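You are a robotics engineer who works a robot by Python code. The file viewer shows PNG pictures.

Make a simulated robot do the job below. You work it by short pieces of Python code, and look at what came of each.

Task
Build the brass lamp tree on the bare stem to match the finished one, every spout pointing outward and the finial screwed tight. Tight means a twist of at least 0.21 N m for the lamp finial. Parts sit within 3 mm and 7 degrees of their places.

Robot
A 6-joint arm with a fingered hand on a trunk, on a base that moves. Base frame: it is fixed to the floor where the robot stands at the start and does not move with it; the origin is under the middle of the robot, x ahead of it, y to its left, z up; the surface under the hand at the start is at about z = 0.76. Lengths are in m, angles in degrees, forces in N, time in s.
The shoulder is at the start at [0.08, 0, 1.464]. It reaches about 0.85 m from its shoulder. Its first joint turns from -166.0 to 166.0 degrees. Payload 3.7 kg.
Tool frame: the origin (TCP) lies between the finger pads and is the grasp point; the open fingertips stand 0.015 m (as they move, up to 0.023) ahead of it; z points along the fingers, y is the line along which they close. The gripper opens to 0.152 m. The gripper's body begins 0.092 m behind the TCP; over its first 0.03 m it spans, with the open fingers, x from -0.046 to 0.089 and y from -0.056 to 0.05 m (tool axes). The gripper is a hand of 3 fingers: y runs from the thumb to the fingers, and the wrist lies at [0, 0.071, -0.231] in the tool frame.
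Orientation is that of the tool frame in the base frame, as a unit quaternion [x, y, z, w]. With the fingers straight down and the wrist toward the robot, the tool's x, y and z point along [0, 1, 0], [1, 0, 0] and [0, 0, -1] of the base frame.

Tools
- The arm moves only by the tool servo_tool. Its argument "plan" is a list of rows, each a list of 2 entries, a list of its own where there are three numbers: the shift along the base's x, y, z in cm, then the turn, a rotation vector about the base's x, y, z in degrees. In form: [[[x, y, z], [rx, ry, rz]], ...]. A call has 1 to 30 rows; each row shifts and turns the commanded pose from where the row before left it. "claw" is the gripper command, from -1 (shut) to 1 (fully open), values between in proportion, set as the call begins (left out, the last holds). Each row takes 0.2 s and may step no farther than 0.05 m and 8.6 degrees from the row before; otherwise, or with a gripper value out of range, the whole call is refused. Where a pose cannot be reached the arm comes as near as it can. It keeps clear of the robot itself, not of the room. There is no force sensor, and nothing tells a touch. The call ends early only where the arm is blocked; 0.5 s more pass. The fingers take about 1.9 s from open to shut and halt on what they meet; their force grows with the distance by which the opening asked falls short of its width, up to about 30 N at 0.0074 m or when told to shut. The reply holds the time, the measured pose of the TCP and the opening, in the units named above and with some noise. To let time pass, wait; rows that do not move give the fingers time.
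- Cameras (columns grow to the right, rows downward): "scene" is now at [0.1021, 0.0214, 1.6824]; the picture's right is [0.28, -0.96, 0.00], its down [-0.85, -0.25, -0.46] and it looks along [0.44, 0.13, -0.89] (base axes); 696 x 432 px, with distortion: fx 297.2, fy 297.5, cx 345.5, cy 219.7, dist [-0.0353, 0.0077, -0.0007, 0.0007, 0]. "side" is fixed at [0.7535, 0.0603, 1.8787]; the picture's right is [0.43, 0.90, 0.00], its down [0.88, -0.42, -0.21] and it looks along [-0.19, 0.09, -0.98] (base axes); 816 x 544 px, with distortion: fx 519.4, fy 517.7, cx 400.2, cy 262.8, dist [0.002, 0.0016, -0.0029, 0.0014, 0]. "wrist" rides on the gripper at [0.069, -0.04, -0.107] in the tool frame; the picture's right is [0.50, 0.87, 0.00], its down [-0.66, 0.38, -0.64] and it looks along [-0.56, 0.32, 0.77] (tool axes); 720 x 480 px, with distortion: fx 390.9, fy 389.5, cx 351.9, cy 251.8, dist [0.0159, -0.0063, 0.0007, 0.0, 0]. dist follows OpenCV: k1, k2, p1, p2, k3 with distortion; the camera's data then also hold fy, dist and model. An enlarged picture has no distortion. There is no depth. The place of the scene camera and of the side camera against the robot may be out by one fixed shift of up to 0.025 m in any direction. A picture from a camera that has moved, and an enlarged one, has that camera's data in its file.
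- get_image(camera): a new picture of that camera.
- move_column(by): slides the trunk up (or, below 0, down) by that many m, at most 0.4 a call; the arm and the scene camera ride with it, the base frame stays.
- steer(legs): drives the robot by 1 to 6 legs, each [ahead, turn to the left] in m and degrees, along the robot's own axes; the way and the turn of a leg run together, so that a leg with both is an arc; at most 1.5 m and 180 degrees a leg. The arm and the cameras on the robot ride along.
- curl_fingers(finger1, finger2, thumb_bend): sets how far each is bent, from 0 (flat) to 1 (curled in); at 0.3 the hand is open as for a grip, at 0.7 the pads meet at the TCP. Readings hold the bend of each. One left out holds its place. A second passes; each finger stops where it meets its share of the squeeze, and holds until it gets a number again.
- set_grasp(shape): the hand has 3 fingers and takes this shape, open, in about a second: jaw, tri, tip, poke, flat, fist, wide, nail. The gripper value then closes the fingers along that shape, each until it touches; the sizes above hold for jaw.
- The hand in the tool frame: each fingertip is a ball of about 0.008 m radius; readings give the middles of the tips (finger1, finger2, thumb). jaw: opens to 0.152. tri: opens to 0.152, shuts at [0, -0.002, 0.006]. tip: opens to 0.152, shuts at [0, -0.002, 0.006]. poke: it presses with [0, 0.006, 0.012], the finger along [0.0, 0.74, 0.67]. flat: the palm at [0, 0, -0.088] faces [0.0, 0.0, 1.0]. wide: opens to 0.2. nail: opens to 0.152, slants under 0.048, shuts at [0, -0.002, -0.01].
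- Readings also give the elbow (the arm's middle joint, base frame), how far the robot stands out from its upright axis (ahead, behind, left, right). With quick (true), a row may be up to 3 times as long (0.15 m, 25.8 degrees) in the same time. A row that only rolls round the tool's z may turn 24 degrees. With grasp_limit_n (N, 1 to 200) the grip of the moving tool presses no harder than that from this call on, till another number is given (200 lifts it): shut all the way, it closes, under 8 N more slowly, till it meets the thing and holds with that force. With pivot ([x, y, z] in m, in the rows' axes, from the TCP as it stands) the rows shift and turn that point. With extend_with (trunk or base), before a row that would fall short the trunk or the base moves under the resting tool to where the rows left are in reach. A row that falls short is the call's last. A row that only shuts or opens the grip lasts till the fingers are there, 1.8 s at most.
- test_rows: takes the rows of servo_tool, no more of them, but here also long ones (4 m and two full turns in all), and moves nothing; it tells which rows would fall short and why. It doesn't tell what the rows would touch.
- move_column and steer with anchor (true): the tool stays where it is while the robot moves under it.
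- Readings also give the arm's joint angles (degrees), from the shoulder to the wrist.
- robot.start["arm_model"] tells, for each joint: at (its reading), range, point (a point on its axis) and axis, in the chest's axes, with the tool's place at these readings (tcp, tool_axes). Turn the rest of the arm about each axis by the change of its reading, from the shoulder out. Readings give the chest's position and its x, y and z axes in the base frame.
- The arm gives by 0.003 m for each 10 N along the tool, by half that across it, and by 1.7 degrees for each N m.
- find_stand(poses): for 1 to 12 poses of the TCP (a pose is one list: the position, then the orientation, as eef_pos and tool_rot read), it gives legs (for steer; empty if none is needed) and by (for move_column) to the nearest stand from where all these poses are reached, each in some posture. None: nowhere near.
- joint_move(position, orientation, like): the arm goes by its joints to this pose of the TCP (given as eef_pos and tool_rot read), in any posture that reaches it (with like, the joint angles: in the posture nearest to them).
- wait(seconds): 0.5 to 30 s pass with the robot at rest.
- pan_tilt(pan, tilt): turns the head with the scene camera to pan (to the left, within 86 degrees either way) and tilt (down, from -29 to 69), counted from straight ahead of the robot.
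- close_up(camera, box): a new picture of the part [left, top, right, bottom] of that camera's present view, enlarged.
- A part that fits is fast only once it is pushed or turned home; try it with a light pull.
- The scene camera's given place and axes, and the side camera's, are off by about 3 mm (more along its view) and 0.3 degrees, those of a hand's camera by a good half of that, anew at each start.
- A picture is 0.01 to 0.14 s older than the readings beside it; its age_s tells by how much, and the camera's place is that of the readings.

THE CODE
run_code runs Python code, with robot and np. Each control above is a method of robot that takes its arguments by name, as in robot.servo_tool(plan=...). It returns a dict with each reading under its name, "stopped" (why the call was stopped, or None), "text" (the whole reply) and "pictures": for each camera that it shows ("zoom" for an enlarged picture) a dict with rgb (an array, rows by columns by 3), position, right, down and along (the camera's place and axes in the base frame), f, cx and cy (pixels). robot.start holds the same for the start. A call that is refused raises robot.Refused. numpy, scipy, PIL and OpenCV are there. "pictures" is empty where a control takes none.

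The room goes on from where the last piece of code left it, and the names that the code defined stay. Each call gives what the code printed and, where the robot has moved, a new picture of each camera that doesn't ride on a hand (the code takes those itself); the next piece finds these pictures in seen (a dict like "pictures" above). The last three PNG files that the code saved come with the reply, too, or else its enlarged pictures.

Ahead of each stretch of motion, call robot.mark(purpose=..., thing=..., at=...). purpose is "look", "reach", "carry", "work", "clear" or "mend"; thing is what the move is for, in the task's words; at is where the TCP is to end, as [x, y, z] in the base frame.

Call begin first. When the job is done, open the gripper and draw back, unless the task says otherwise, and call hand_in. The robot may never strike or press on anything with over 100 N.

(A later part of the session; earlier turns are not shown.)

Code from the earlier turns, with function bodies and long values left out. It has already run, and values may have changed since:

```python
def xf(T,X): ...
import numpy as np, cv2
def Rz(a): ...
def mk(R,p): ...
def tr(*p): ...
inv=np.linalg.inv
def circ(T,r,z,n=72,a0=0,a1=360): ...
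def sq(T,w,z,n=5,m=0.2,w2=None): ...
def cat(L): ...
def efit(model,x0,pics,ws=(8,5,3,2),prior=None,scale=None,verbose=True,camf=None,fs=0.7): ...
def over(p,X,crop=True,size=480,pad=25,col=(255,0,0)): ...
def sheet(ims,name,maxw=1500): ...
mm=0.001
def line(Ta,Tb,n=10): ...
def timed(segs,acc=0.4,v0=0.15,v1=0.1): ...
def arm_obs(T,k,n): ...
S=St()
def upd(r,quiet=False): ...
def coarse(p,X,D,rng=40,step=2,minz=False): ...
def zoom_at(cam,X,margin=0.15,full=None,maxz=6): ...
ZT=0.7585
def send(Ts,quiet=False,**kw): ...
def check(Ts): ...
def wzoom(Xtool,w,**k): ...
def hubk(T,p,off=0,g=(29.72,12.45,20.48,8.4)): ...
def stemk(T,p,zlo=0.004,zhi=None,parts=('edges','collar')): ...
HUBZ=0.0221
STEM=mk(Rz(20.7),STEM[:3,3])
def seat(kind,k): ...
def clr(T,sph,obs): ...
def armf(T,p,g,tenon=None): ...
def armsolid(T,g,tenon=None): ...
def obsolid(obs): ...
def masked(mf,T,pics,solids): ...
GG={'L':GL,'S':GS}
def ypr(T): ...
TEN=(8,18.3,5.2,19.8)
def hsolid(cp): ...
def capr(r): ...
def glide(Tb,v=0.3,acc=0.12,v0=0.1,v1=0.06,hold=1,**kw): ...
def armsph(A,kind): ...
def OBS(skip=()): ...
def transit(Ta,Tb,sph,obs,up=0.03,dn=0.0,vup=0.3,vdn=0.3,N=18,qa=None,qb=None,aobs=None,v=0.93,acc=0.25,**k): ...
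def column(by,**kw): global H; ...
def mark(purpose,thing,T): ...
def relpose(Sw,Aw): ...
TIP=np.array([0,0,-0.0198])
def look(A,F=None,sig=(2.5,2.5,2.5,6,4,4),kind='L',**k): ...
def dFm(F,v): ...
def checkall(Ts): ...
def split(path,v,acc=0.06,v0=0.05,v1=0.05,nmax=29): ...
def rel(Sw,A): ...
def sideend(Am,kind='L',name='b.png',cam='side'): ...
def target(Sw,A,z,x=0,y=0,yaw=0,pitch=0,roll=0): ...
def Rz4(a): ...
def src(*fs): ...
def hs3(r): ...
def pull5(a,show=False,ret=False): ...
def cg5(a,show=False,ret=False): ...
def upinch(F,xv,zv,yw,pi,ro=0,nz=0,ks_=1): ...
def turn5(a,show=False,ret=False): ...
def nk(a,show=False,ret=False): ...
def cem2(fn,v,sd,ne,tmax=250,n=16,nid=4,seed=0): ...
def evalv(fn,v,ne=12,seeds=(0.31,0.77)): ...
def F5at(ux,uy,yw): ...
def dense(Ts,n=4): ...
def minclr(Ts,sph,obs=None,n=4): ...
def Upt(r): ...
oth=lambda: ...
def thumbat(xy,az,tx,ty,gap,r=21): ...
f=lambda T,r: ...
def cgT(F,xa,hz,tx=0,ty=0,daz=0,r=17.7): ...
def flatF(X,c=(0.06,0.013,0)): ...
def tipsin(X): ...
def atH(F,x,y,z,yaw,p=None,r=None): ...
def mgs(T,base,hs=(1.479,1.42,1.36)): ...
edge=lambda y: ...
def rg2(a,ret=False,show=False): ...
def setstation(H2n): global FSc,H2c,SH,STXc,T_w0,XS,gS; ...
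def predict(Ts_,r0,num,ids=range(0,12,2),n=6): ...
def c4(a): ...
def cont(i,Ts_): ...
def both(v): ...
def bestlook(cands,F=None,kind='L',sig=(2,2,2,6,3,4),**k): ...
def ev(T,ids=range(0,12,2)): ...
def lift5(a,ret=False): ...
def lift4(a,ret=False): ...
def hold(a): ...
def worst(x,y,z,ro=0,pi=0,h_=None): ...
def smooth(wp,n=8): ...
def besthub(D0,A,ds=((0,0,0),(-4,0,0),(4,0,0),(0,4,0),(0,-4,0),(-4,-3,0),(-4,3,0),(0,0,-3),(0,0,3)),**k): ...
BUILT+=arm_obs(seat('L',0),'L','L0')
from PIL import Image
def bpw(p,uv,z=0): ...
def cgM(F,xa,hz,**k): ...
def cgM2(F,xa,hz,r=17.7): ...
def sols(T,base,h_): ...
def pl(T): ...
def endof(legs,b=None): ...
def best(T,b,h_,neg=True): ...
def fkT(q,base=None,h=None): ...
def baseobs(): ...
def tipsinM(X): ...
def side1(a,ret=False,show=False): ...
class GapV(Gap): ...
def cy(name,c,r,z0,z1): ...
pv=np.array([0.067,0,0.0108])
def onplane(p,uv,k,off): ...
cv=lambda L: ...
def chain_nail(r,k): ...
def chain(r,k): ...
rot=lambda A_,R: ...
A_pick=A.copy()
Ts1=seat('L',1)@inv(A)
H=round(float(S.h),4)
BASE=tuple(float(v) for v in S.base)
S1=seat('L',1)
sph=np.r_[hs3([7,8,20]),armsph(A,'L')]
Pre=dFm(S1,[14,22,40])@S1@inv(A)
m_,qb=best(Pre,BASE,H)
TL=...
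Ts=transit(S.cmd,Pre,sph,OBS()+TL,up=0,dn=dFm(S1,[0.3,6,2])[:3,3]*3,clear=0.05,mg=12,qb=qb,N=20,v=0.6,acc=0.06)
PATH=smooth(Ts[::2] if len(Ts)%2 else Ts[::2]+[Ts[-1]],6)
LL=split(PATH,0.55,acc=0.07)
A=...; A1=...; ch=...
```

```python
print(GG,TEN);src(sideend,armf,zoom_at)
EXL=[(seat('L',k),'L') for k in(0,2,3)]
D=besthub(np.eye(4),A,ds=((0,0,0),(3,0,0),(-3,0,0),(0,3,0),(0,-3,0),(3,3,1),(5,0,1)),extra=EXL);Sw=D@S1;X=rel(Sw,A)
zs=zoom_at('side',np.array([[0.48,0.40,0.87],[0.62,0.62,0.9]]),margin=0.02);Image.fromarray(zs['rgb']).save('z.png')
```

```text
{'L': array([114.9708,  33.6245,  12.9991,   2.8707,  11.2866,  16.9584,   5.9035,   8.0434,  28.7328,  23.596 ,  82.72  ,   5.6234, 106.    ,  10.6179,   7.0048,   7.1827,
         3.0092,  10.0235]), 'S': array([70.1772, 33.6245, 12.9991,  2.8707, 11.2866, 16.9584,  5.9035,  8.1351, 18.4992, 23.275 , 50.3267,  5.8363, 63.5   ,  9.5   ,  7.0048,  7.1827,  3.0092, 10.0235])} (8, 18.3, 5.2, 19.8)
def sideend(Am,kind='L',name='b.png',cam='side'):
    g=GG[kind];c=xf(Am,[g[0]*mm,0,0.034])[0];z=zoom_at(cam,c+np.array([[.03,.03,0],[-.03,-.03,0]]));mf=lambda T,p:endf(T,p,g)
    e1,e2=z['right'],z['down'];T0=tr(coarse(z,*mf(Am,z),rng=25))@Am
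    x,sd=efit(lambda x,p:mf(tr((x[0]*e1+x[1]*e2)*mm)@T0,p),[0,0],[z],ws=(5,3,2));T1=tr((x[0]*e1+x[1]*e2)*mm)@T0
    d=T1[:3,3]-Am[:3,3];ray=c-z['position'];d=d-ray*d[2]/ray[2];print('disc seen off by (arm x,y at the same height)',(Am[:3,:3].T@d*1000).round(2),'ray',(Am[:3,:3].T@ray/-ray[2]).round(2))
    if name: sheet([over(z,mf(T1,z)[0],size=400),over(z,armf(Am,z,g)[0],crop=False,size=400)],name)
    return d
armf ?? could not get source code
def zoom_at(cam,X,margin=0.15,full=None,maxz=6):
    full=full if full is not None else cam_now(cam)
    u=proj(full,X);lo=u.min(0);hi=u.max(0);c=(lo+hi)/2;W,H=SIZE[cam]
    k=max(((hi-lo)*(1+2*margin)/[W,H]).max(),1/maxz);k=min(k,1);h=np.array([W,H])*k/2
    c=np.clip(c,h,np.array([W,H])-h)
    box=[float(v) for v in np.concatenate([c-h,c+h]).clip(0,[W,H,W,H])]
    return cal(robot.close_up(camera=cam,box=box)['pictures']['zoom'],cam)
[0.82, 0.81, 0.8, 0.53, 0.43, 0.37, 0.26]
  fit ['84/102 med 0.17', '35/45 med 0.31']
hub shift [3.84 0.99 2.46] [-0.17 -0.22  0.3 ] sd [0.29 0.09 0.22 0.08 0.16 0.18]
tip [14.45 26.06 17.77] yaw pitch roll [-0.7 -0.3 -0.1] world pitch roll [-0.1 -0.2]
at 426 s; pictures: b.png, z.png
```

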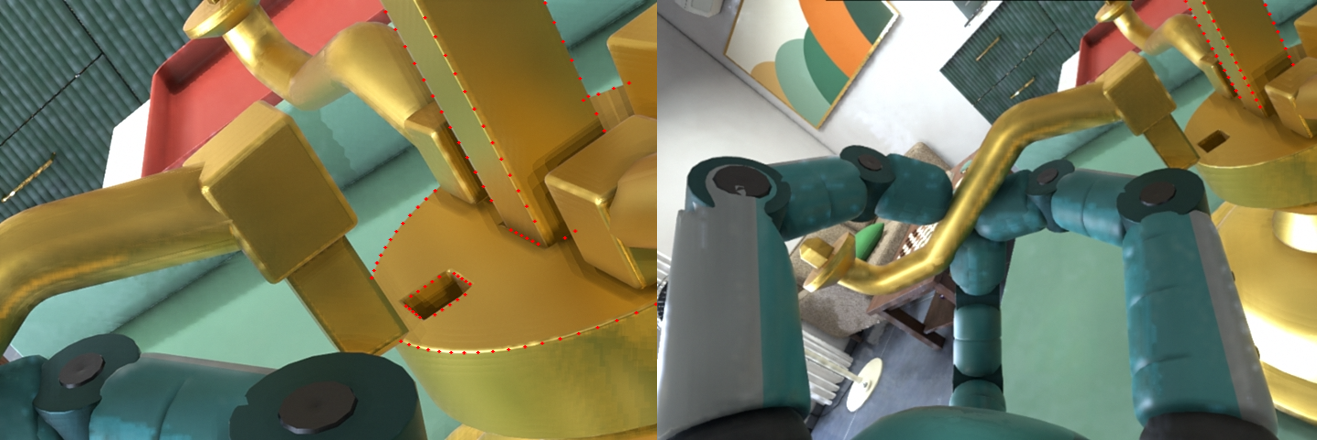

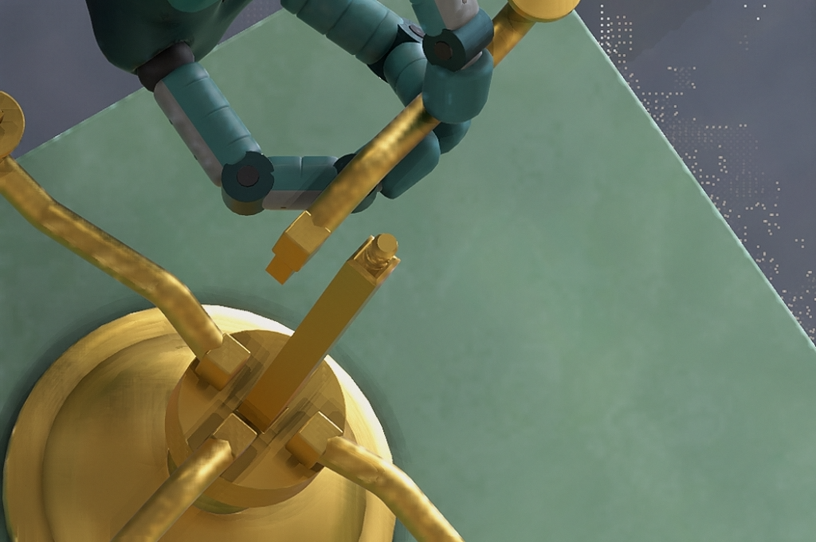

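```python
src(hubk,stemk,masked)
def sidepair(A,D,Sw,name='b.png',kind='L',top=None,off=0,zhi=0.16,extra=()):
    """relative place of the held arm and the hub, across the side camera's ray"""
    top=HUBZ if top is None else top;Am=inv(D)@S.cmd@A;Ht=STEM@tr(0,0,top);g=GG[kind]
    z=zoom_at('side',np.r_[xf(Ht,np.array([[-.04,-.04,0],[.04,.04,0],[-.04,.04,0],[.04,-.04,0]])),xf(Am,[[0.12,0,0.03]])],margin=0.05);e1,e2=np.array(z['right']),np.array(z['down'])
    hs=hsolid([xf(inv(D)@S.cmd,c) for c in capr(np.clip(S.rt*1000,6.5,84))]);st=obsolid([('s','b',STEM@tr(0,0,0.088),np.array([.0062,.0062,.088]))]);sol=[hs,st,armsolid(Am,g,TEN)]+[armsolid(T_,GG[k_]) for T_,k_ in extra];out=[];ims=[]
    for T0,m0 in((Ht,lambda T,p:cat([hubk(T,p,off),stemk(T@tr(0,0,-top),p,top+0.02,zhi,('edges',))])),(Am,lambda T,p:armf(T,p,g,TEN))):
        so=[s_ for s_ in sol if not(T0 is Ht and s_ is st)];mf=masked(m0,T0,[z],so);T1=tr(coarse(z,*mf(T0,z),rng=14))@T0
        x,sd=efit(lambda x,p:mf(tr((x[0]*e1+x[1]*e2)*mm)@T1,p),[0,0],[z],ws=(4,3,2));T1=tr((x[0]*e1+x[1]*e2)*mm)@T1;out.append(T1[:3,3]-T0[:3,3]);ims.append(mf(T1,z)[0])
    sheet([over(z,np.concatenate(ims),crop=False,size=540)],name);ray=Ht[:3,3]-z['position'];R_=(inv(D)@Sw)[:3,:3];d=out[1]-out[0];d=d-ray*d[2]/ray[2]
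    print('hub off',(out[0]*1000).round(1),'arm minus hub, in seat axes at equal height',(R_.T@d*1000).round(2),'ray',(R_.T@ray/-ray[2]).round(2));return R_.T@d*1000
d=sidepair(A,D,Sw,extra=EXL)
```

```text
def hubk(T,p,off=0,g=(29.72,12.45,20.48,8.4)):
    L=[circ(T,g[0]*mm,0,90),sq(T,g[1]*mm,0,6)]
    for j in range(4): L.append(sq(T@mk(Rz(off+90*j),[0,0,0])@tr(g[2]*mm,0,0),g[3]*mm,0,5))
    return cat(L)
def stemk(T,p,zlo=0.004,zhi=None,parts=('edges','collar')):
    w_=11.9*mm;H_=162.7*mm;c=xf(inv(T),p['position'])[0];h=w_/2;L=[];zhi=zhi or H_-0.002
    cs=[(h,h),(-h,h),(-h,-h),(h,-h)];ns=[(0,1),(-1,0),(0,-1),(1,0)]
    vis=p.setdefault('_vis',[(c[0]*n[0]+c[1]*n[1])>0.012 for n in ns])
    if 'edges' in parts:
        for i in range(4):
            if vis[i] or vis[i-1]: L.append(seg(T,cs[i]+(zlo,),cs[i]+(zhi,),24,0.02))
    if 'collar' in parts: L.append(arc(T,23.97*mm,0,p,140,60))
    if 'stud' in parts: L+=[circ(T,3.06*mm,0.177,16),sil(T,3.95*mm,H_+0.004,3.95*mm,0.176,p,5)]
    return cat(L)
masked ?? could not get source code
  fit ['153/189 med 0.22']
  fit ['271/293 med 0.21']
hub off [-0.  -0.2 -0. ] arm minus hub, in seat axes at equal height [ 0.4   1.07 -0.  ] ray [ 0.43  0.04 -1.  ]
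at 426 s; pictures: b.png
```

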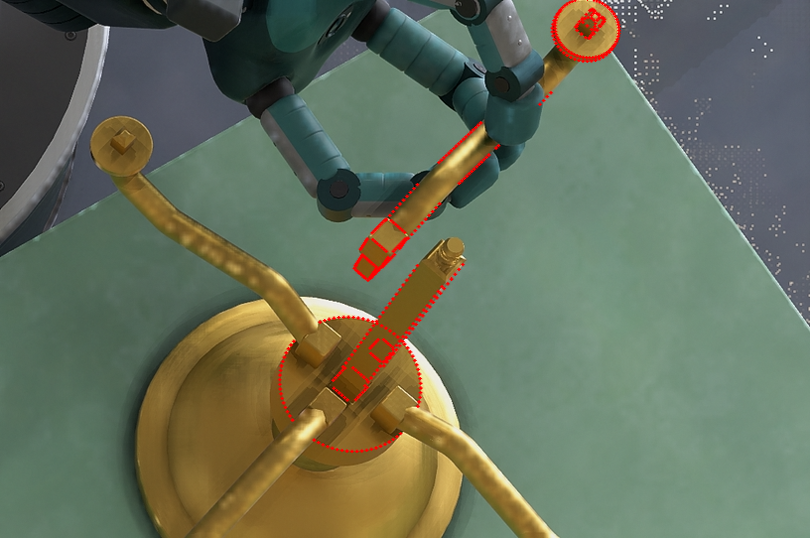

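```python
DH=D;bias=np.array([0.2,1.0,0])
T=target(Sw,A,4.0,x=0.6-bias[0],y=0.5-bias[1]);Tv=target(Sw,A,11,x=6,y=8)
print([clr(inv(DH)@T_,hs3([7,8,19]),[o for o in OBS()]) for T_ in(Tv,T,dFm(Sw,[0,0,-23])@T)],check([S.cmd,Tv,T,dFm(Sw,[0,0,-24])@T]))
send(timed([(smooth([S.cmd,Tv,T],6),0.16)],acc=0.05,v0=0.05,v1=0.02)+[T]*2);print(S.tips.round(4).tolist())
A=look(A,None,search=False);print('change',relpose(A_pick,A).round(1));DH=besthub(DH,A,ds=((0,0,0),(2,0,0),(-2,0,0),(0,2,0),(0,-2,0)),extra=EXL);Sw=DH@S1;X=rel(Sw,A)
d=sidepair(A,DH,Sw,name='c.png',extra=EXL)
```

```text
test: every row is in reach
[(np.float64(18.6), 'hubB'), (np.float64(6.5), 'hubB'), (np.float64(1.3), 'hubB')] every row is in reach
t=428.1 stop: None pos [0.5502, 0.5336, 0.8908] q [-7.4, -3.4, 119.9, 130.8, -31.0, 46.3] h 1.0611 w 0.01 bend [0.76, 0.75, 0.56] r [7.2, 7.7, 18.5] z [-11.2, -11.8, -9.9]
   meas-cmd mm [-2.5 -1.3 -1.9] deg [0.17 0.22 0.44]
[[0.006, 0.004, -0.0112], [-0.0069, 0.0035, -0.0118], [-0.0004, -0.0185, -0.0099]]
  fit ['107/143 med 0.57', '133/149 med 0.32']
tube (y,z) at x=-15,0,15: [-5.98, -11.4] [-6.62, -10.62] [-7.27, -9.84] hump x 38.1 tenon end [ 53.99  41.21 -11.89]
change [-0.6  0.7 -0.2  0.2 -0.  -0.5]
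[0.78, 0.78, 0.75, 0.72, 0.39]
  fit ['56/75 med 0.16', '35/42 med 0.24']
hub shift [2.96 1.29 3.91] [-0.13  0.4  -0.62] sd [0.33 0.09 0.26 0.09 0.2  0.19]
tip [-0.18 -0.51  2.43] yaw pitch roll [ 0.8  0.3 -0.3] world pitch roll [0.2 0.1]
  fit ['156/179 med 0.33']
  fit ['167/212 med 0.27']
hub off [ 0.1 -0.2 -0. ] arm minus hub, in seat axes at equal height [ 0.98 -0.27 -0.  ] ray [ 0.43  0.04 -1.  ]
at 428 s; pictures: scene, side, a.png, b.png, c.png
```

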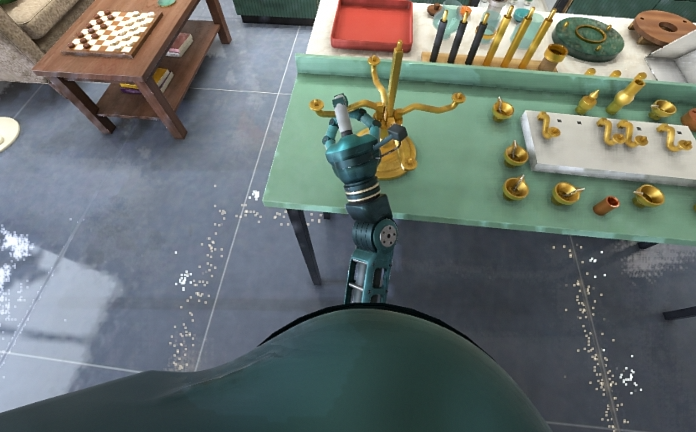

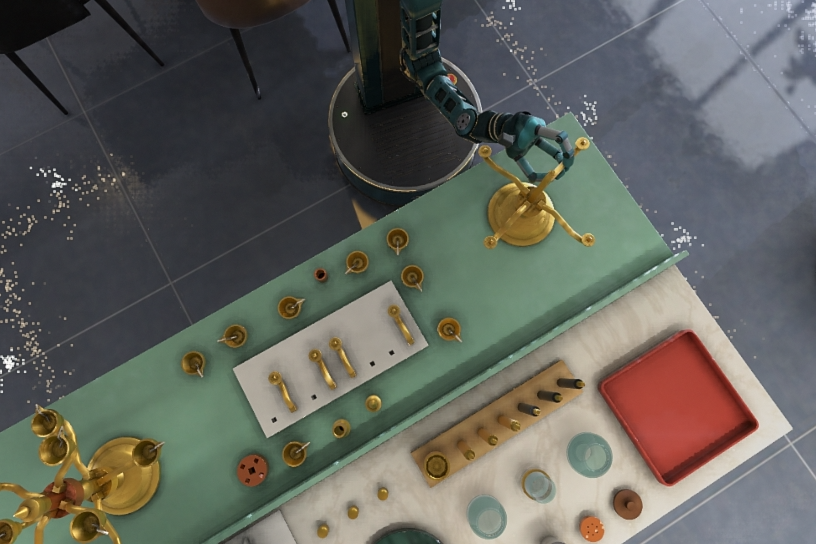

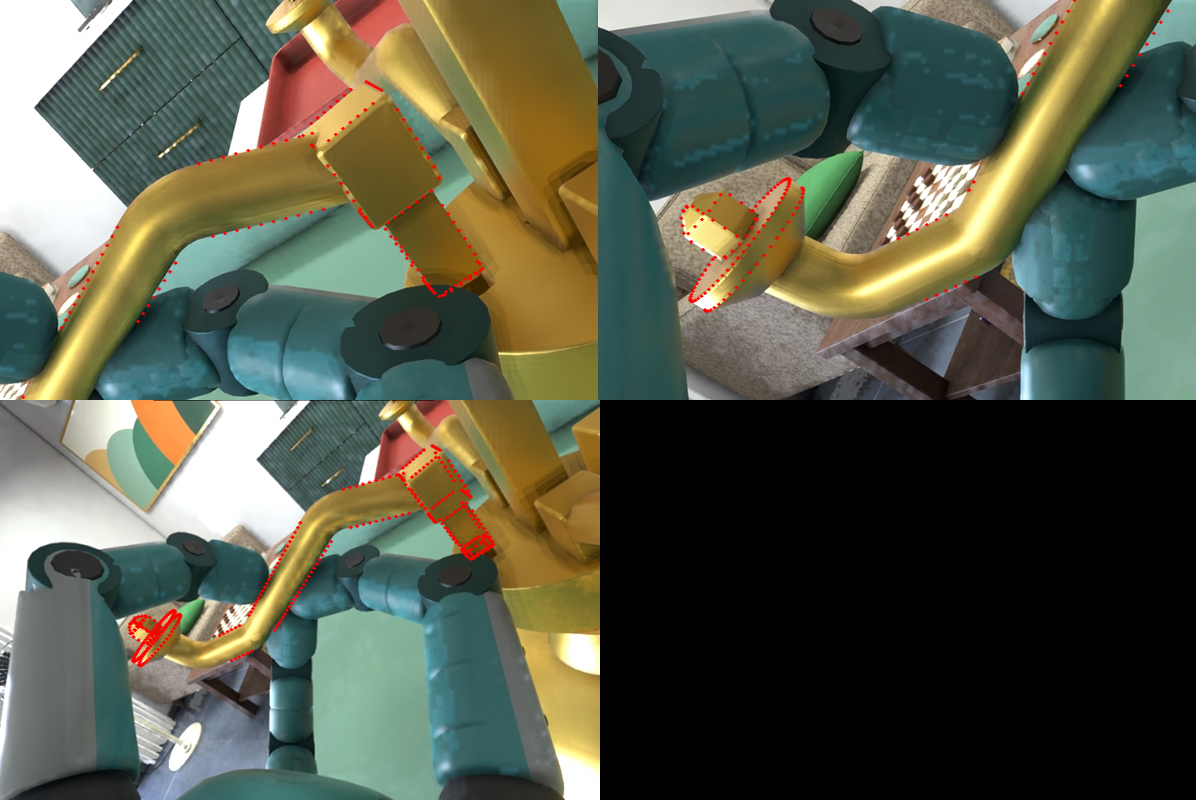

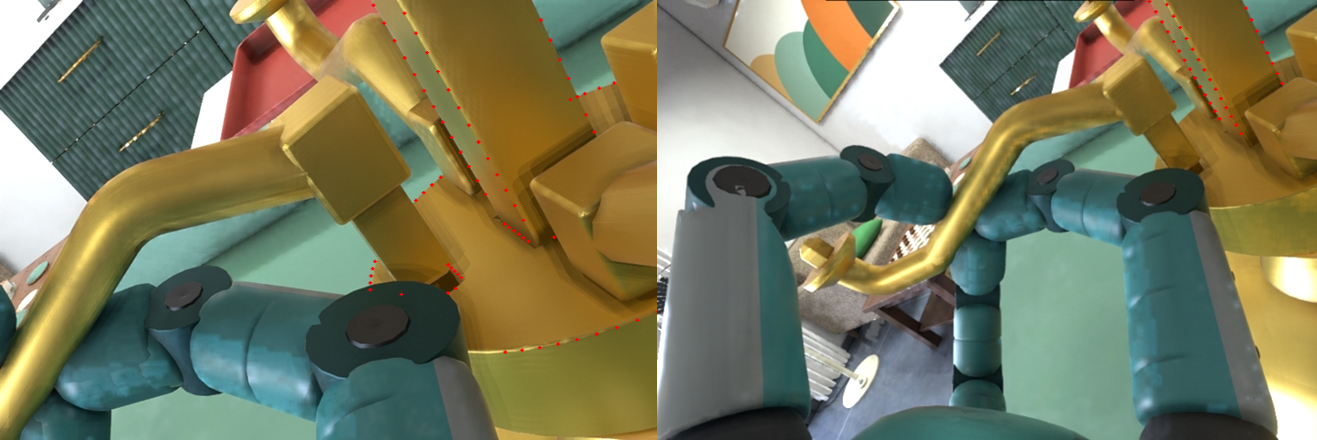

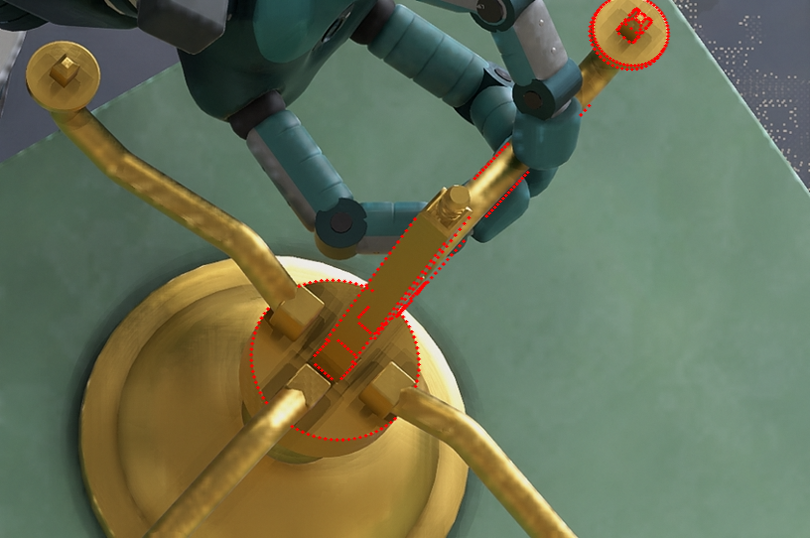

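```python
def sidetip(A,D,Sw,kind='L',top=None,off=0,extra=(),name=None):
    top=HUBZ if top is None else top;Am=inv(D)@S.cmd@A;Sm=inv(D)@Sw;g=GG[kind];Ht=STEM@tr(0,0,top)
    z=zoom_at('side',np.r_[xf(Ht,np.array([[-.03,-.03,0],[.03,.03,0]])),xf(Am,[[g[0]*mm+0.01,0,0.03]])],margin=0.05);e1,e2=np.array(z['right']),np.array(z['down'])
    hs=hsolid([xf(inv(D)@S.cmd,c) for c in capr(np.clip(S.rt*1000,6.5,84))]);st=obsolid([('s','b',STEM@tr(0,0,0.088),np.array([.0064,.0064,.088]))]);sol=[hs,armsolid(Am,g,TEN)]+[armsolid(T_,GG[k_]) for T_,k_ in extra]
    mh=masked(lambda T,p:cat([circ(T,0.02972,0,90),stemk(T@tr(0,0,-top),p,top+0.02,top+0.07,('edges',))]),Ht,[z],sol);x,_=efit(lambda x,p:mh(tr((x[0]*e1+x[1]*e2)*mm)@Ht,p),[0,0],[z],ws=(4,3,2));sh=tr((x[0]*e1+x[1]*e2)*mm)
    mf=masked(lambda T,p:armf(T,p,g,TEN),Am,[z],sol+[st]);pose=lambda y:sh@dFm(Sm,[y[0],y[1],0])@Am@Rz4(y[2]);y,sd=efit(lambda y,p:mf(pose(y),p),[0,0,0],[z],ws=(6,4,3,2))
    X=inv(sh@Sm)@pose(y);print('side: tip',(xf(X,TIP)[0]*1000).round(2),'yaw',ypr(X)[0],'sd',sd.round(2))
    if name: sheet([over(z,mf(pose(y),z)[0],crop=False,size=540)],name)
for _ in range(2): sidetip(A,DH,Sw,extra=EXL,name='c.png')
w=robot.get_image(camera='wrist')['pictures']['wrist'];p=wzoom(xf(A,np.array([[-12,0,-26],[12,0,-26],[-12,0,-8],[12,0,-8]])*mm),w);Ss=inv(S.cmd)@Sw
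sheet([over(p,np.zeros((0,3)),crop=False,size=420),over(p,np.r_[sq(Ss,0.0084,0,12)[0],armf(A,p,GG['L'],TEN)[0]],crop=False,size=420)],'a.png',maxw=1300)
```

```text
fit ['135/140 med 0.34']
  fit ['210/211 med 0.28']
side: tip [0.92 0.45 2.43] yaw 0.3 sd [0.05 0.07 0.04]
  fit ['136/140 med 0.31']
  fit ['210/211 med 0.28']
side: tip [0.91 0.44 2.43] yaw 0.3 sd [0.05 0.07 0.04]
at 428 s; pictures: c.png, a.png
```

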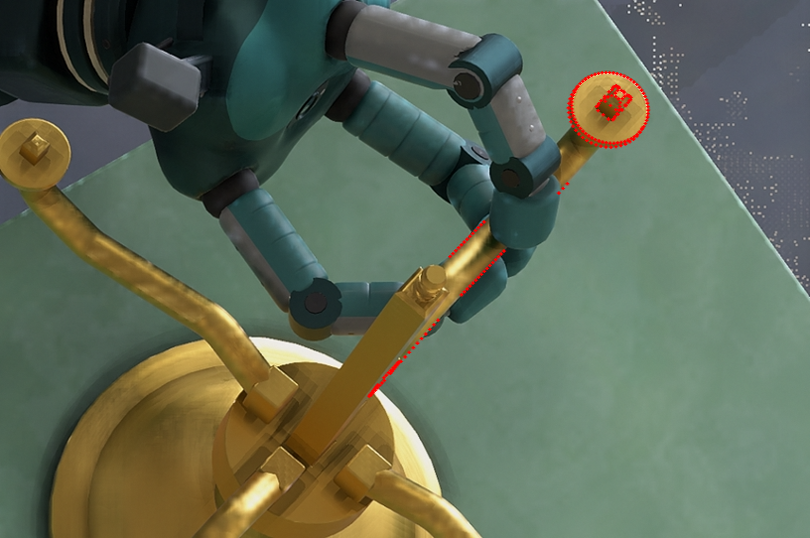

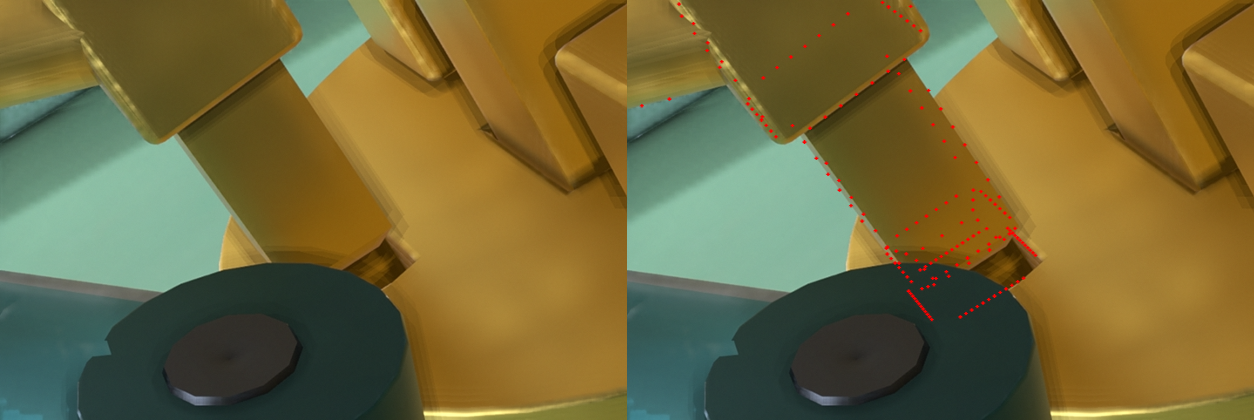

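```python
T1=dFm(Sw,[0.0,-0.4,-0.8])@S.cmd;T2=dFm(Sw,[0.0,-0.4,-10])@S.cmd
send([S.cmd]+line(T1,T2,7)+[T2]*2);print(S.tips.round(4).tolist())
A=look(A,None,search=False,tenon=None);print('change',relpose(A_pick,A).round(1),(xf(A,pv)[0]*1000).round(1));DH=besthub(DH,A,ds=((0,0,0),(2,0,0),(-2,0,0),(0,1.5,0),(0,-1.5,0)),extra=EXL);Sw=DH@S1;X=rel(Sw,A)
sidetip(A,DH,Sw,extra=EXL,name='c.png')
```

```text
t=430.2 stop: None pos [0.5519, 0.5338, 0.8818] q [-7.5, -3.7, 118.0, 133.4, -32.4, 43.2] h 1.0611 w 0.01 bend [0.76, 0.75, 0.56] r [7.2, 7.7, 18.5] z [-11.2, -11.8, -9.9]
   meas-cmd mm [-1.1 -1.2 -0.9] deg [0.07 0.19 0.32]
[[0.006, 0.004, -0.0112], [-0.0069, 0.0035, -0.0118], [-0.0004, -0.0185, -0.0099]]
  fit ['81/97 med 0.37', '132/149 med 0.32']
tube (y,z) at x=-15,0,15: [-5.95, -11.35] [-6.6, -10.58] [-7.26, -9.81] hump x 38.1 tenon end [ 53.98  41.18 -11.95]
change [-0.5  0.7 -0.2  0.3  0.  -0.5] [ -2.2  -6.5 -10.7]
[0.85, 0.83, 0.81, 0.79, 0.63]
  fit ['67/81 med 0.33', '27/33 med 0.36']
hub shift [3.03 0.95 2.75] [-0.24 -0.11 -0.58] sd [0.27 0.05 0.18 0.08 0.17 0.2 ]
tip [ 0.22 -0.85 -6.3 ] yaw pitch roll [0.7 0.  0.1] world pitch roll [0.3 0.1]
  fit ['135/139 med 0.26']
  fit ['215/218 med 0.18']
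side: tip [ 0.36 -0.42 -6.3 ] yaw 0.2 sd [0.05 0.06 0.04]
at 430 s; pictures: scene, side, a.png, b.png, c.png
```

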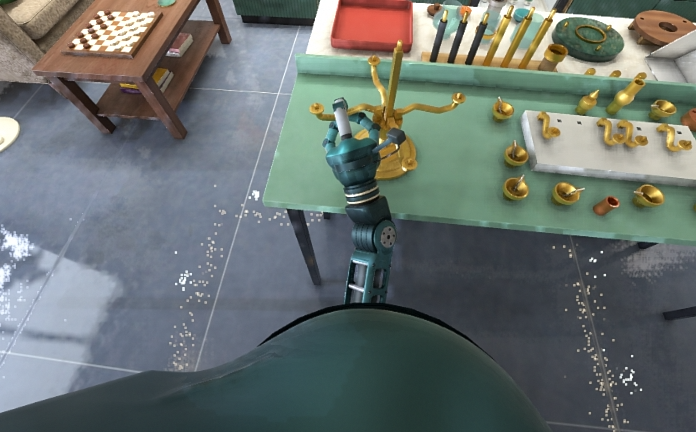

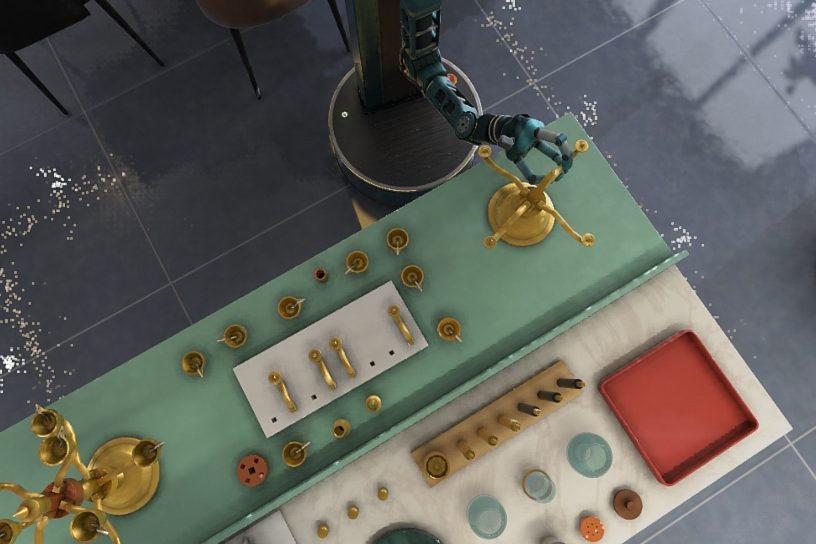

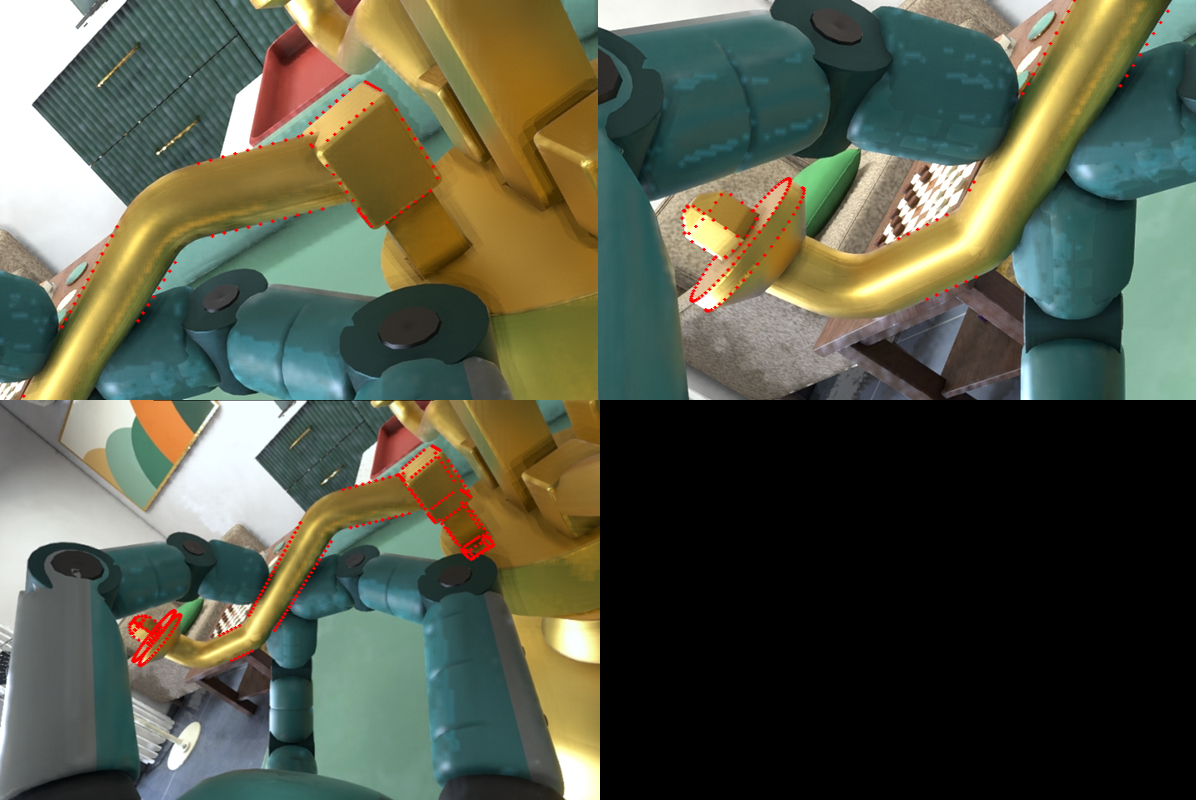

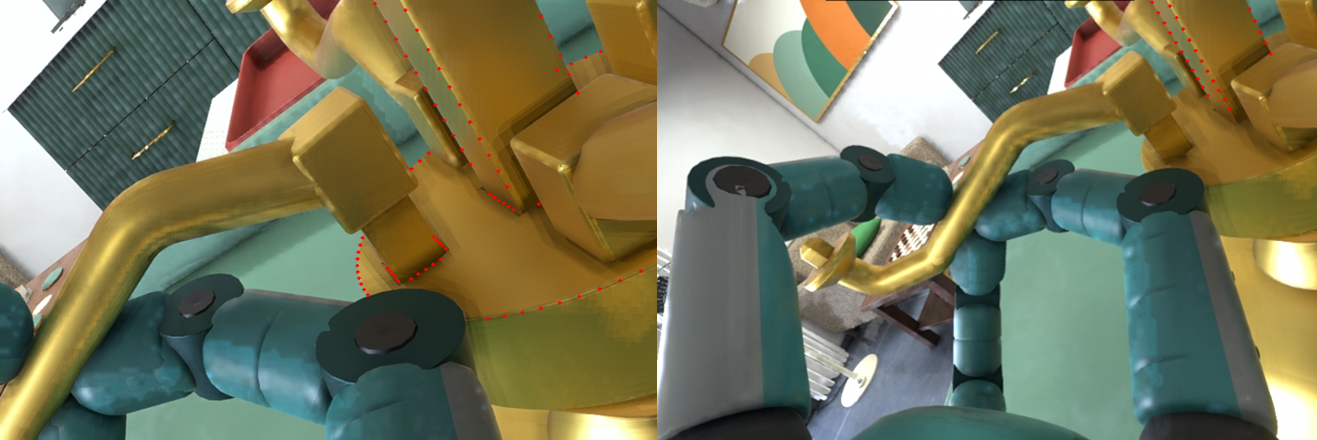

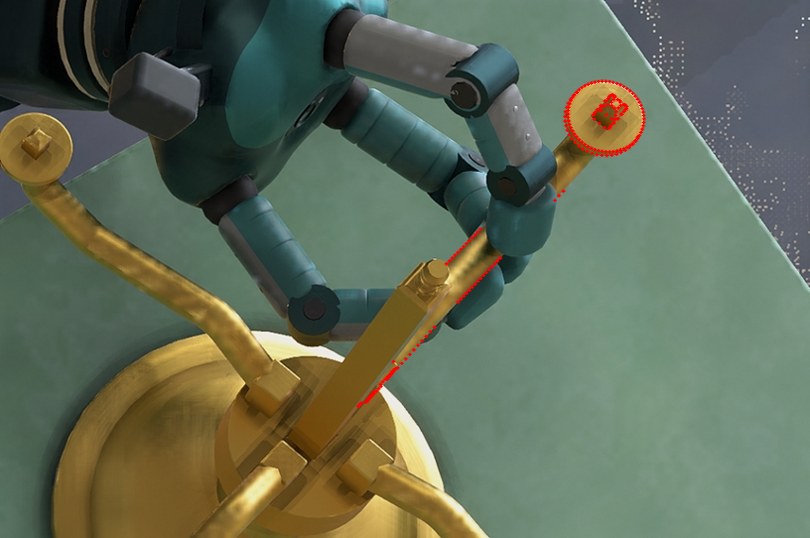

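```python
T2=dFm(Sw,[-0.1,0.2,-13.5])@S.cmd
send(line(S.cmd,T2,9)+[T2]*2);print(S.tips.round(4).tolist())
A=look(A,None,search=False,tenon=None);print('change',relpose(A_pick,A).round(1),(xf(A,pv)[0]*1000).round(1));DH=besthub(DH,A,ds=((0,0,0),(2,0,0),(-2,0,0),(0,1.5,0),(0,-1.5,0)),extra=EXL);Sw=DH@S1;X=rel(Sw,A)
sidetip(A,DH,Sw,extra=EXL,name='c.png')
```

```text
t=432.6 stop: None pos [0.5507, 0.535, 0.8677] q [-7.5, -4.4, 115.7, 136.5, -34.4, 39.3] h 1.0611 w 0.0109 bend [0.76, 0.75, 0.56] r [7.2, 7.7, 18.5] z [-11.2, -11.8, -9.9]
   meas-cmd mm [-2.1  0.2 -1.5] deg [0.13 0.25 0.25]
[[0.006, 0.004, -0.0112], [-0.0069, 0.0035, -0.0118], [-0.0004, -0.0185, -0.0099]]
  fit ['87/97 med 0.42', '87/148 med 0.66']
tube (y,z) at x=-15,0,15: [-5.65, -11.4] [-6.44, -10.62] [-7.22, -9.83] hump x 38.2 tenon end [ 54.57  40.86 -11.86]
change [-0.8  0.7  0.3  0.2  0.5 -0.5] [ -2.   -6.3 -10.7]
[0.8, 0.76, 0.75, 0.74, 0.7]
  fit ['55/66 med 0.30', '12/20 med 0.32']
hub shift [3.74 0.85 2.47] [-0.09 -0.52 -0.72] sd [0.31 0.05 0.2  0.17 0.16 0.23]
tip [ -0.04   0.13 -19.03] yaw pitch roll [0.9 0.5 0.5] world pitch roll [0.8 0.1]
  fit ['134/139 med 0.22']
  fit ['207/215 med 0.29']
side: tip [  0.1    0.28 -19.03] yaw 0.8 sd [0.05 0.08 0.05]
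at 433 s; pictures: scene, side, a.png, b.png, c.png
```

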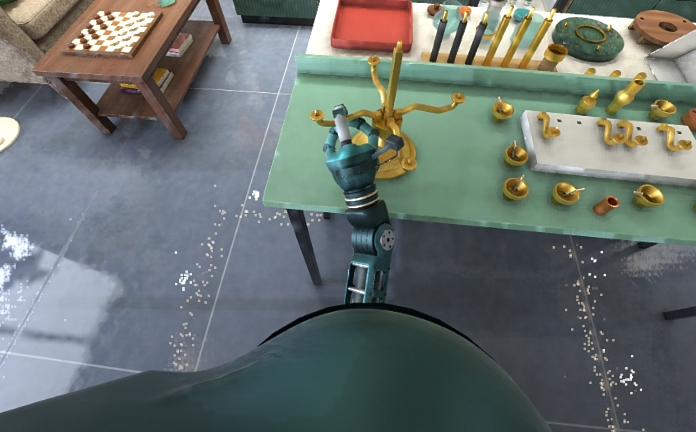

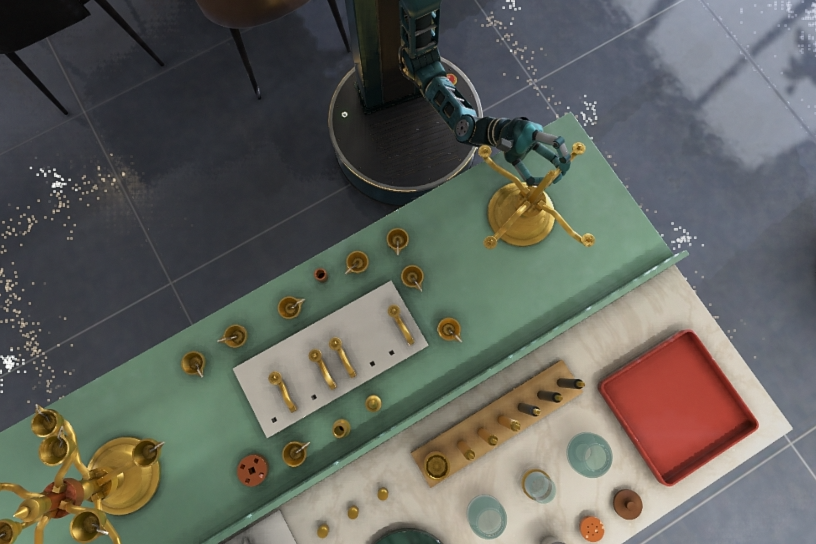

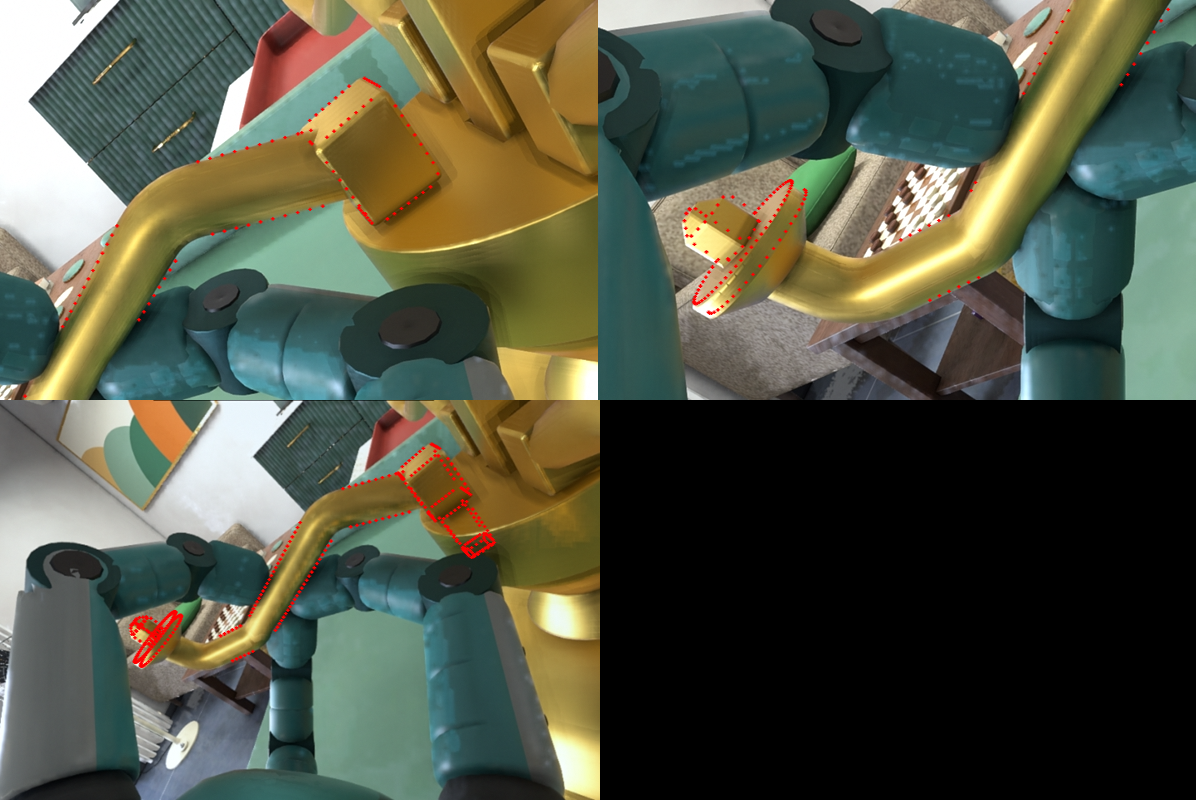

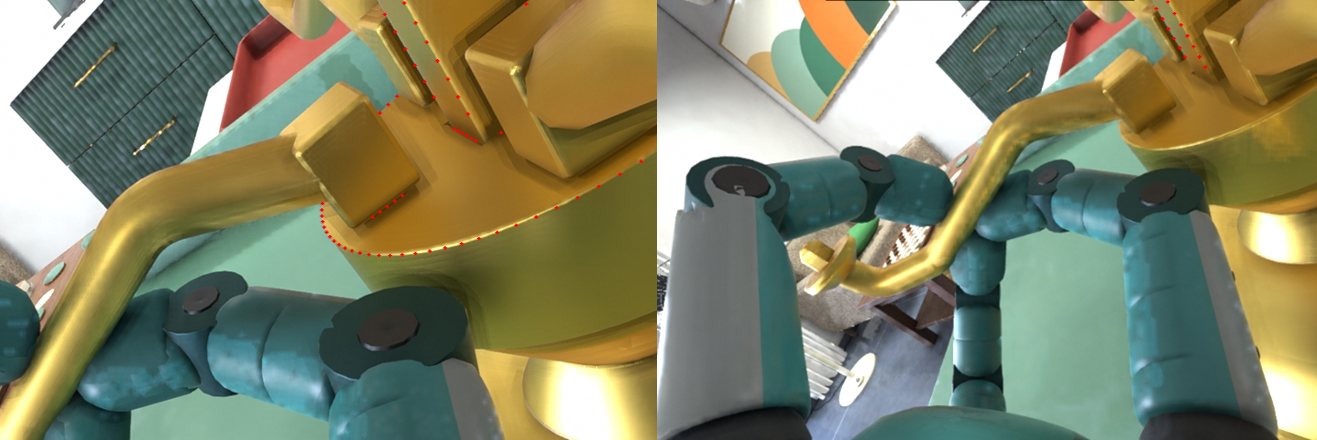

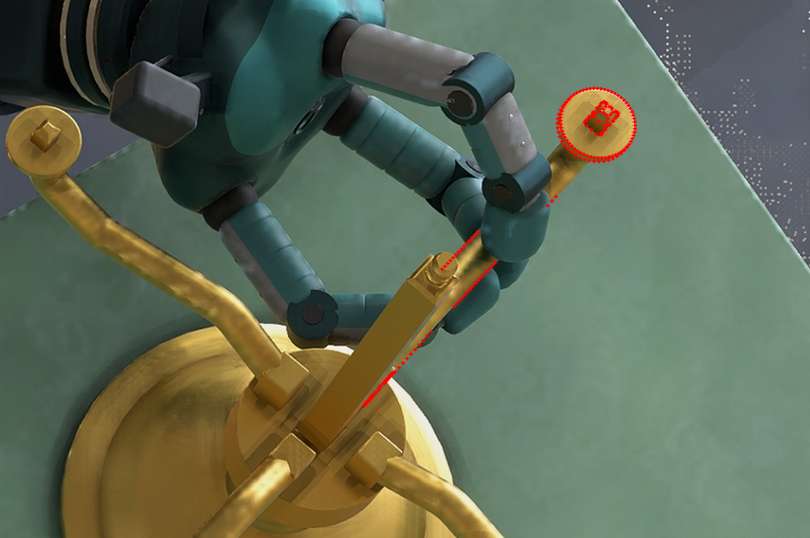

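```python
T2=dFm(Sw,[0,0,-1.3])@S.cmd;mark('work','long arm',T2)
send([S.cmd,T2,T2]);T0=S.cmd
Tc_=dFm(Sw,[14,45,10])@T0;mark('clear','long arm',Tc_)
Ts=[T0]+[dFm(Sw,v)@T0 for v in([1,1,0.6],[3.5,4.5,1.6],[6,12,2.5],[9,24,4],[12,37,7],[14,45,10],[14,45,10])]
print([clr(inv(DH)@T,hs3([19.5]*3),OBS()) for T in Ts])
send(Ts,claw=-1+2*0.023/0.152);print(S.tips.round(4).tolist())
EXL=[(seat('L',k),'L') for k in range(4)]
DH=besthub(DH,None,ds=((0,0,0),(2,0,0),(-2,0,0),(0,1.5,0),(0,-1.5,0)),extra=EXL);Sw=DH@S1;A=look(inv(S.cmd)@Sw,None,search=False,tenon=None);X=rel(Sw,A)
sidetip(A,DH,Sw,extra=[e for e in EXL if e[0] is not EXL[1][0]],name='c.png')
BUILT+=arm_obs(seat('L',1),'L','L1')
```

```text
t=433.1 stop: None pos [0.5509, 0.5351, 0.8672] q [-7.5, -4.4, 115.5, 136.8, -34.7, 39.0] h 1.0612 w 0.0109 bend [0.76, 0.75, 0.56] r [7.2, 7.7, 18.5] z [-11.2, -11.8, -9.9]
   meas-cmd mm [-2.   0.3 -0.7] deg [0.07 0.19 0.32]
[(np.float64(-1.8), 'hubB'), (np.float64(-0.5), 'hubB'), (np.float64(3.5), 'hubB'), (np.float64(10.0), 'hubB'), (np.float64(15.9), 'L2p'), (np.float64(21.8), 'L2p'), (np.float64(23.1), 'L2t1'), (np.float64(23.1), 'L2t1')]
t=434.9 stop: None pos [0.5033, 0.5345, 0.8754] q [-7.5, -12.1, 124.9, 134.9, -33.3, 41.3] h 1.0611 w 0.0242 bend [0.7, 0.7, 0.56] r [19.9, 19.5, 20.1] z [-9.5, -9.7, -9.9]
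   meas-cmd mm [-2.4  1.9 -2. ] deg [0.06 0.29 0.19]
[[0.0173, 0.0099, -0.0095], [-0.0167, 0.01, -0.0097], [0.0002, -0.0201, -0.0099]]
[0.8, 0.79, 0.79, 0.45, 0.39]
  fit ['48/52 med 0.28', '5/12 med 0.39']
hub shift [ 4.62 -0.67  2.64] [-0.02 -0.5  -0.59] sd [0.41 0.09 0.19 0.16 0.18 0.34]
  fit ['102/120 med 0.40', '43/53 med 0.36']
tube (y,z) at x=-15,0,15: [12.3, 35.23] [11.29, 35.46] [10.28, 35.69] hump x 49.8 tenon end [66.75 56.92 31.43]
tip [ -0.76   1.39 -19.08] yaw pitch roll [-1.7  1.3  1. ] world pitch roll [1.4 0.5]
  fit ['136/140 med 0.22']
  fit ['101/220 med 0.78']
side: tip [ -0.4    0.99 -19.08] yaw -0.7 sd [0.11 0.11 0.08]
at 435 s; pictures: scene, side, b.png, a.png, c.png
```

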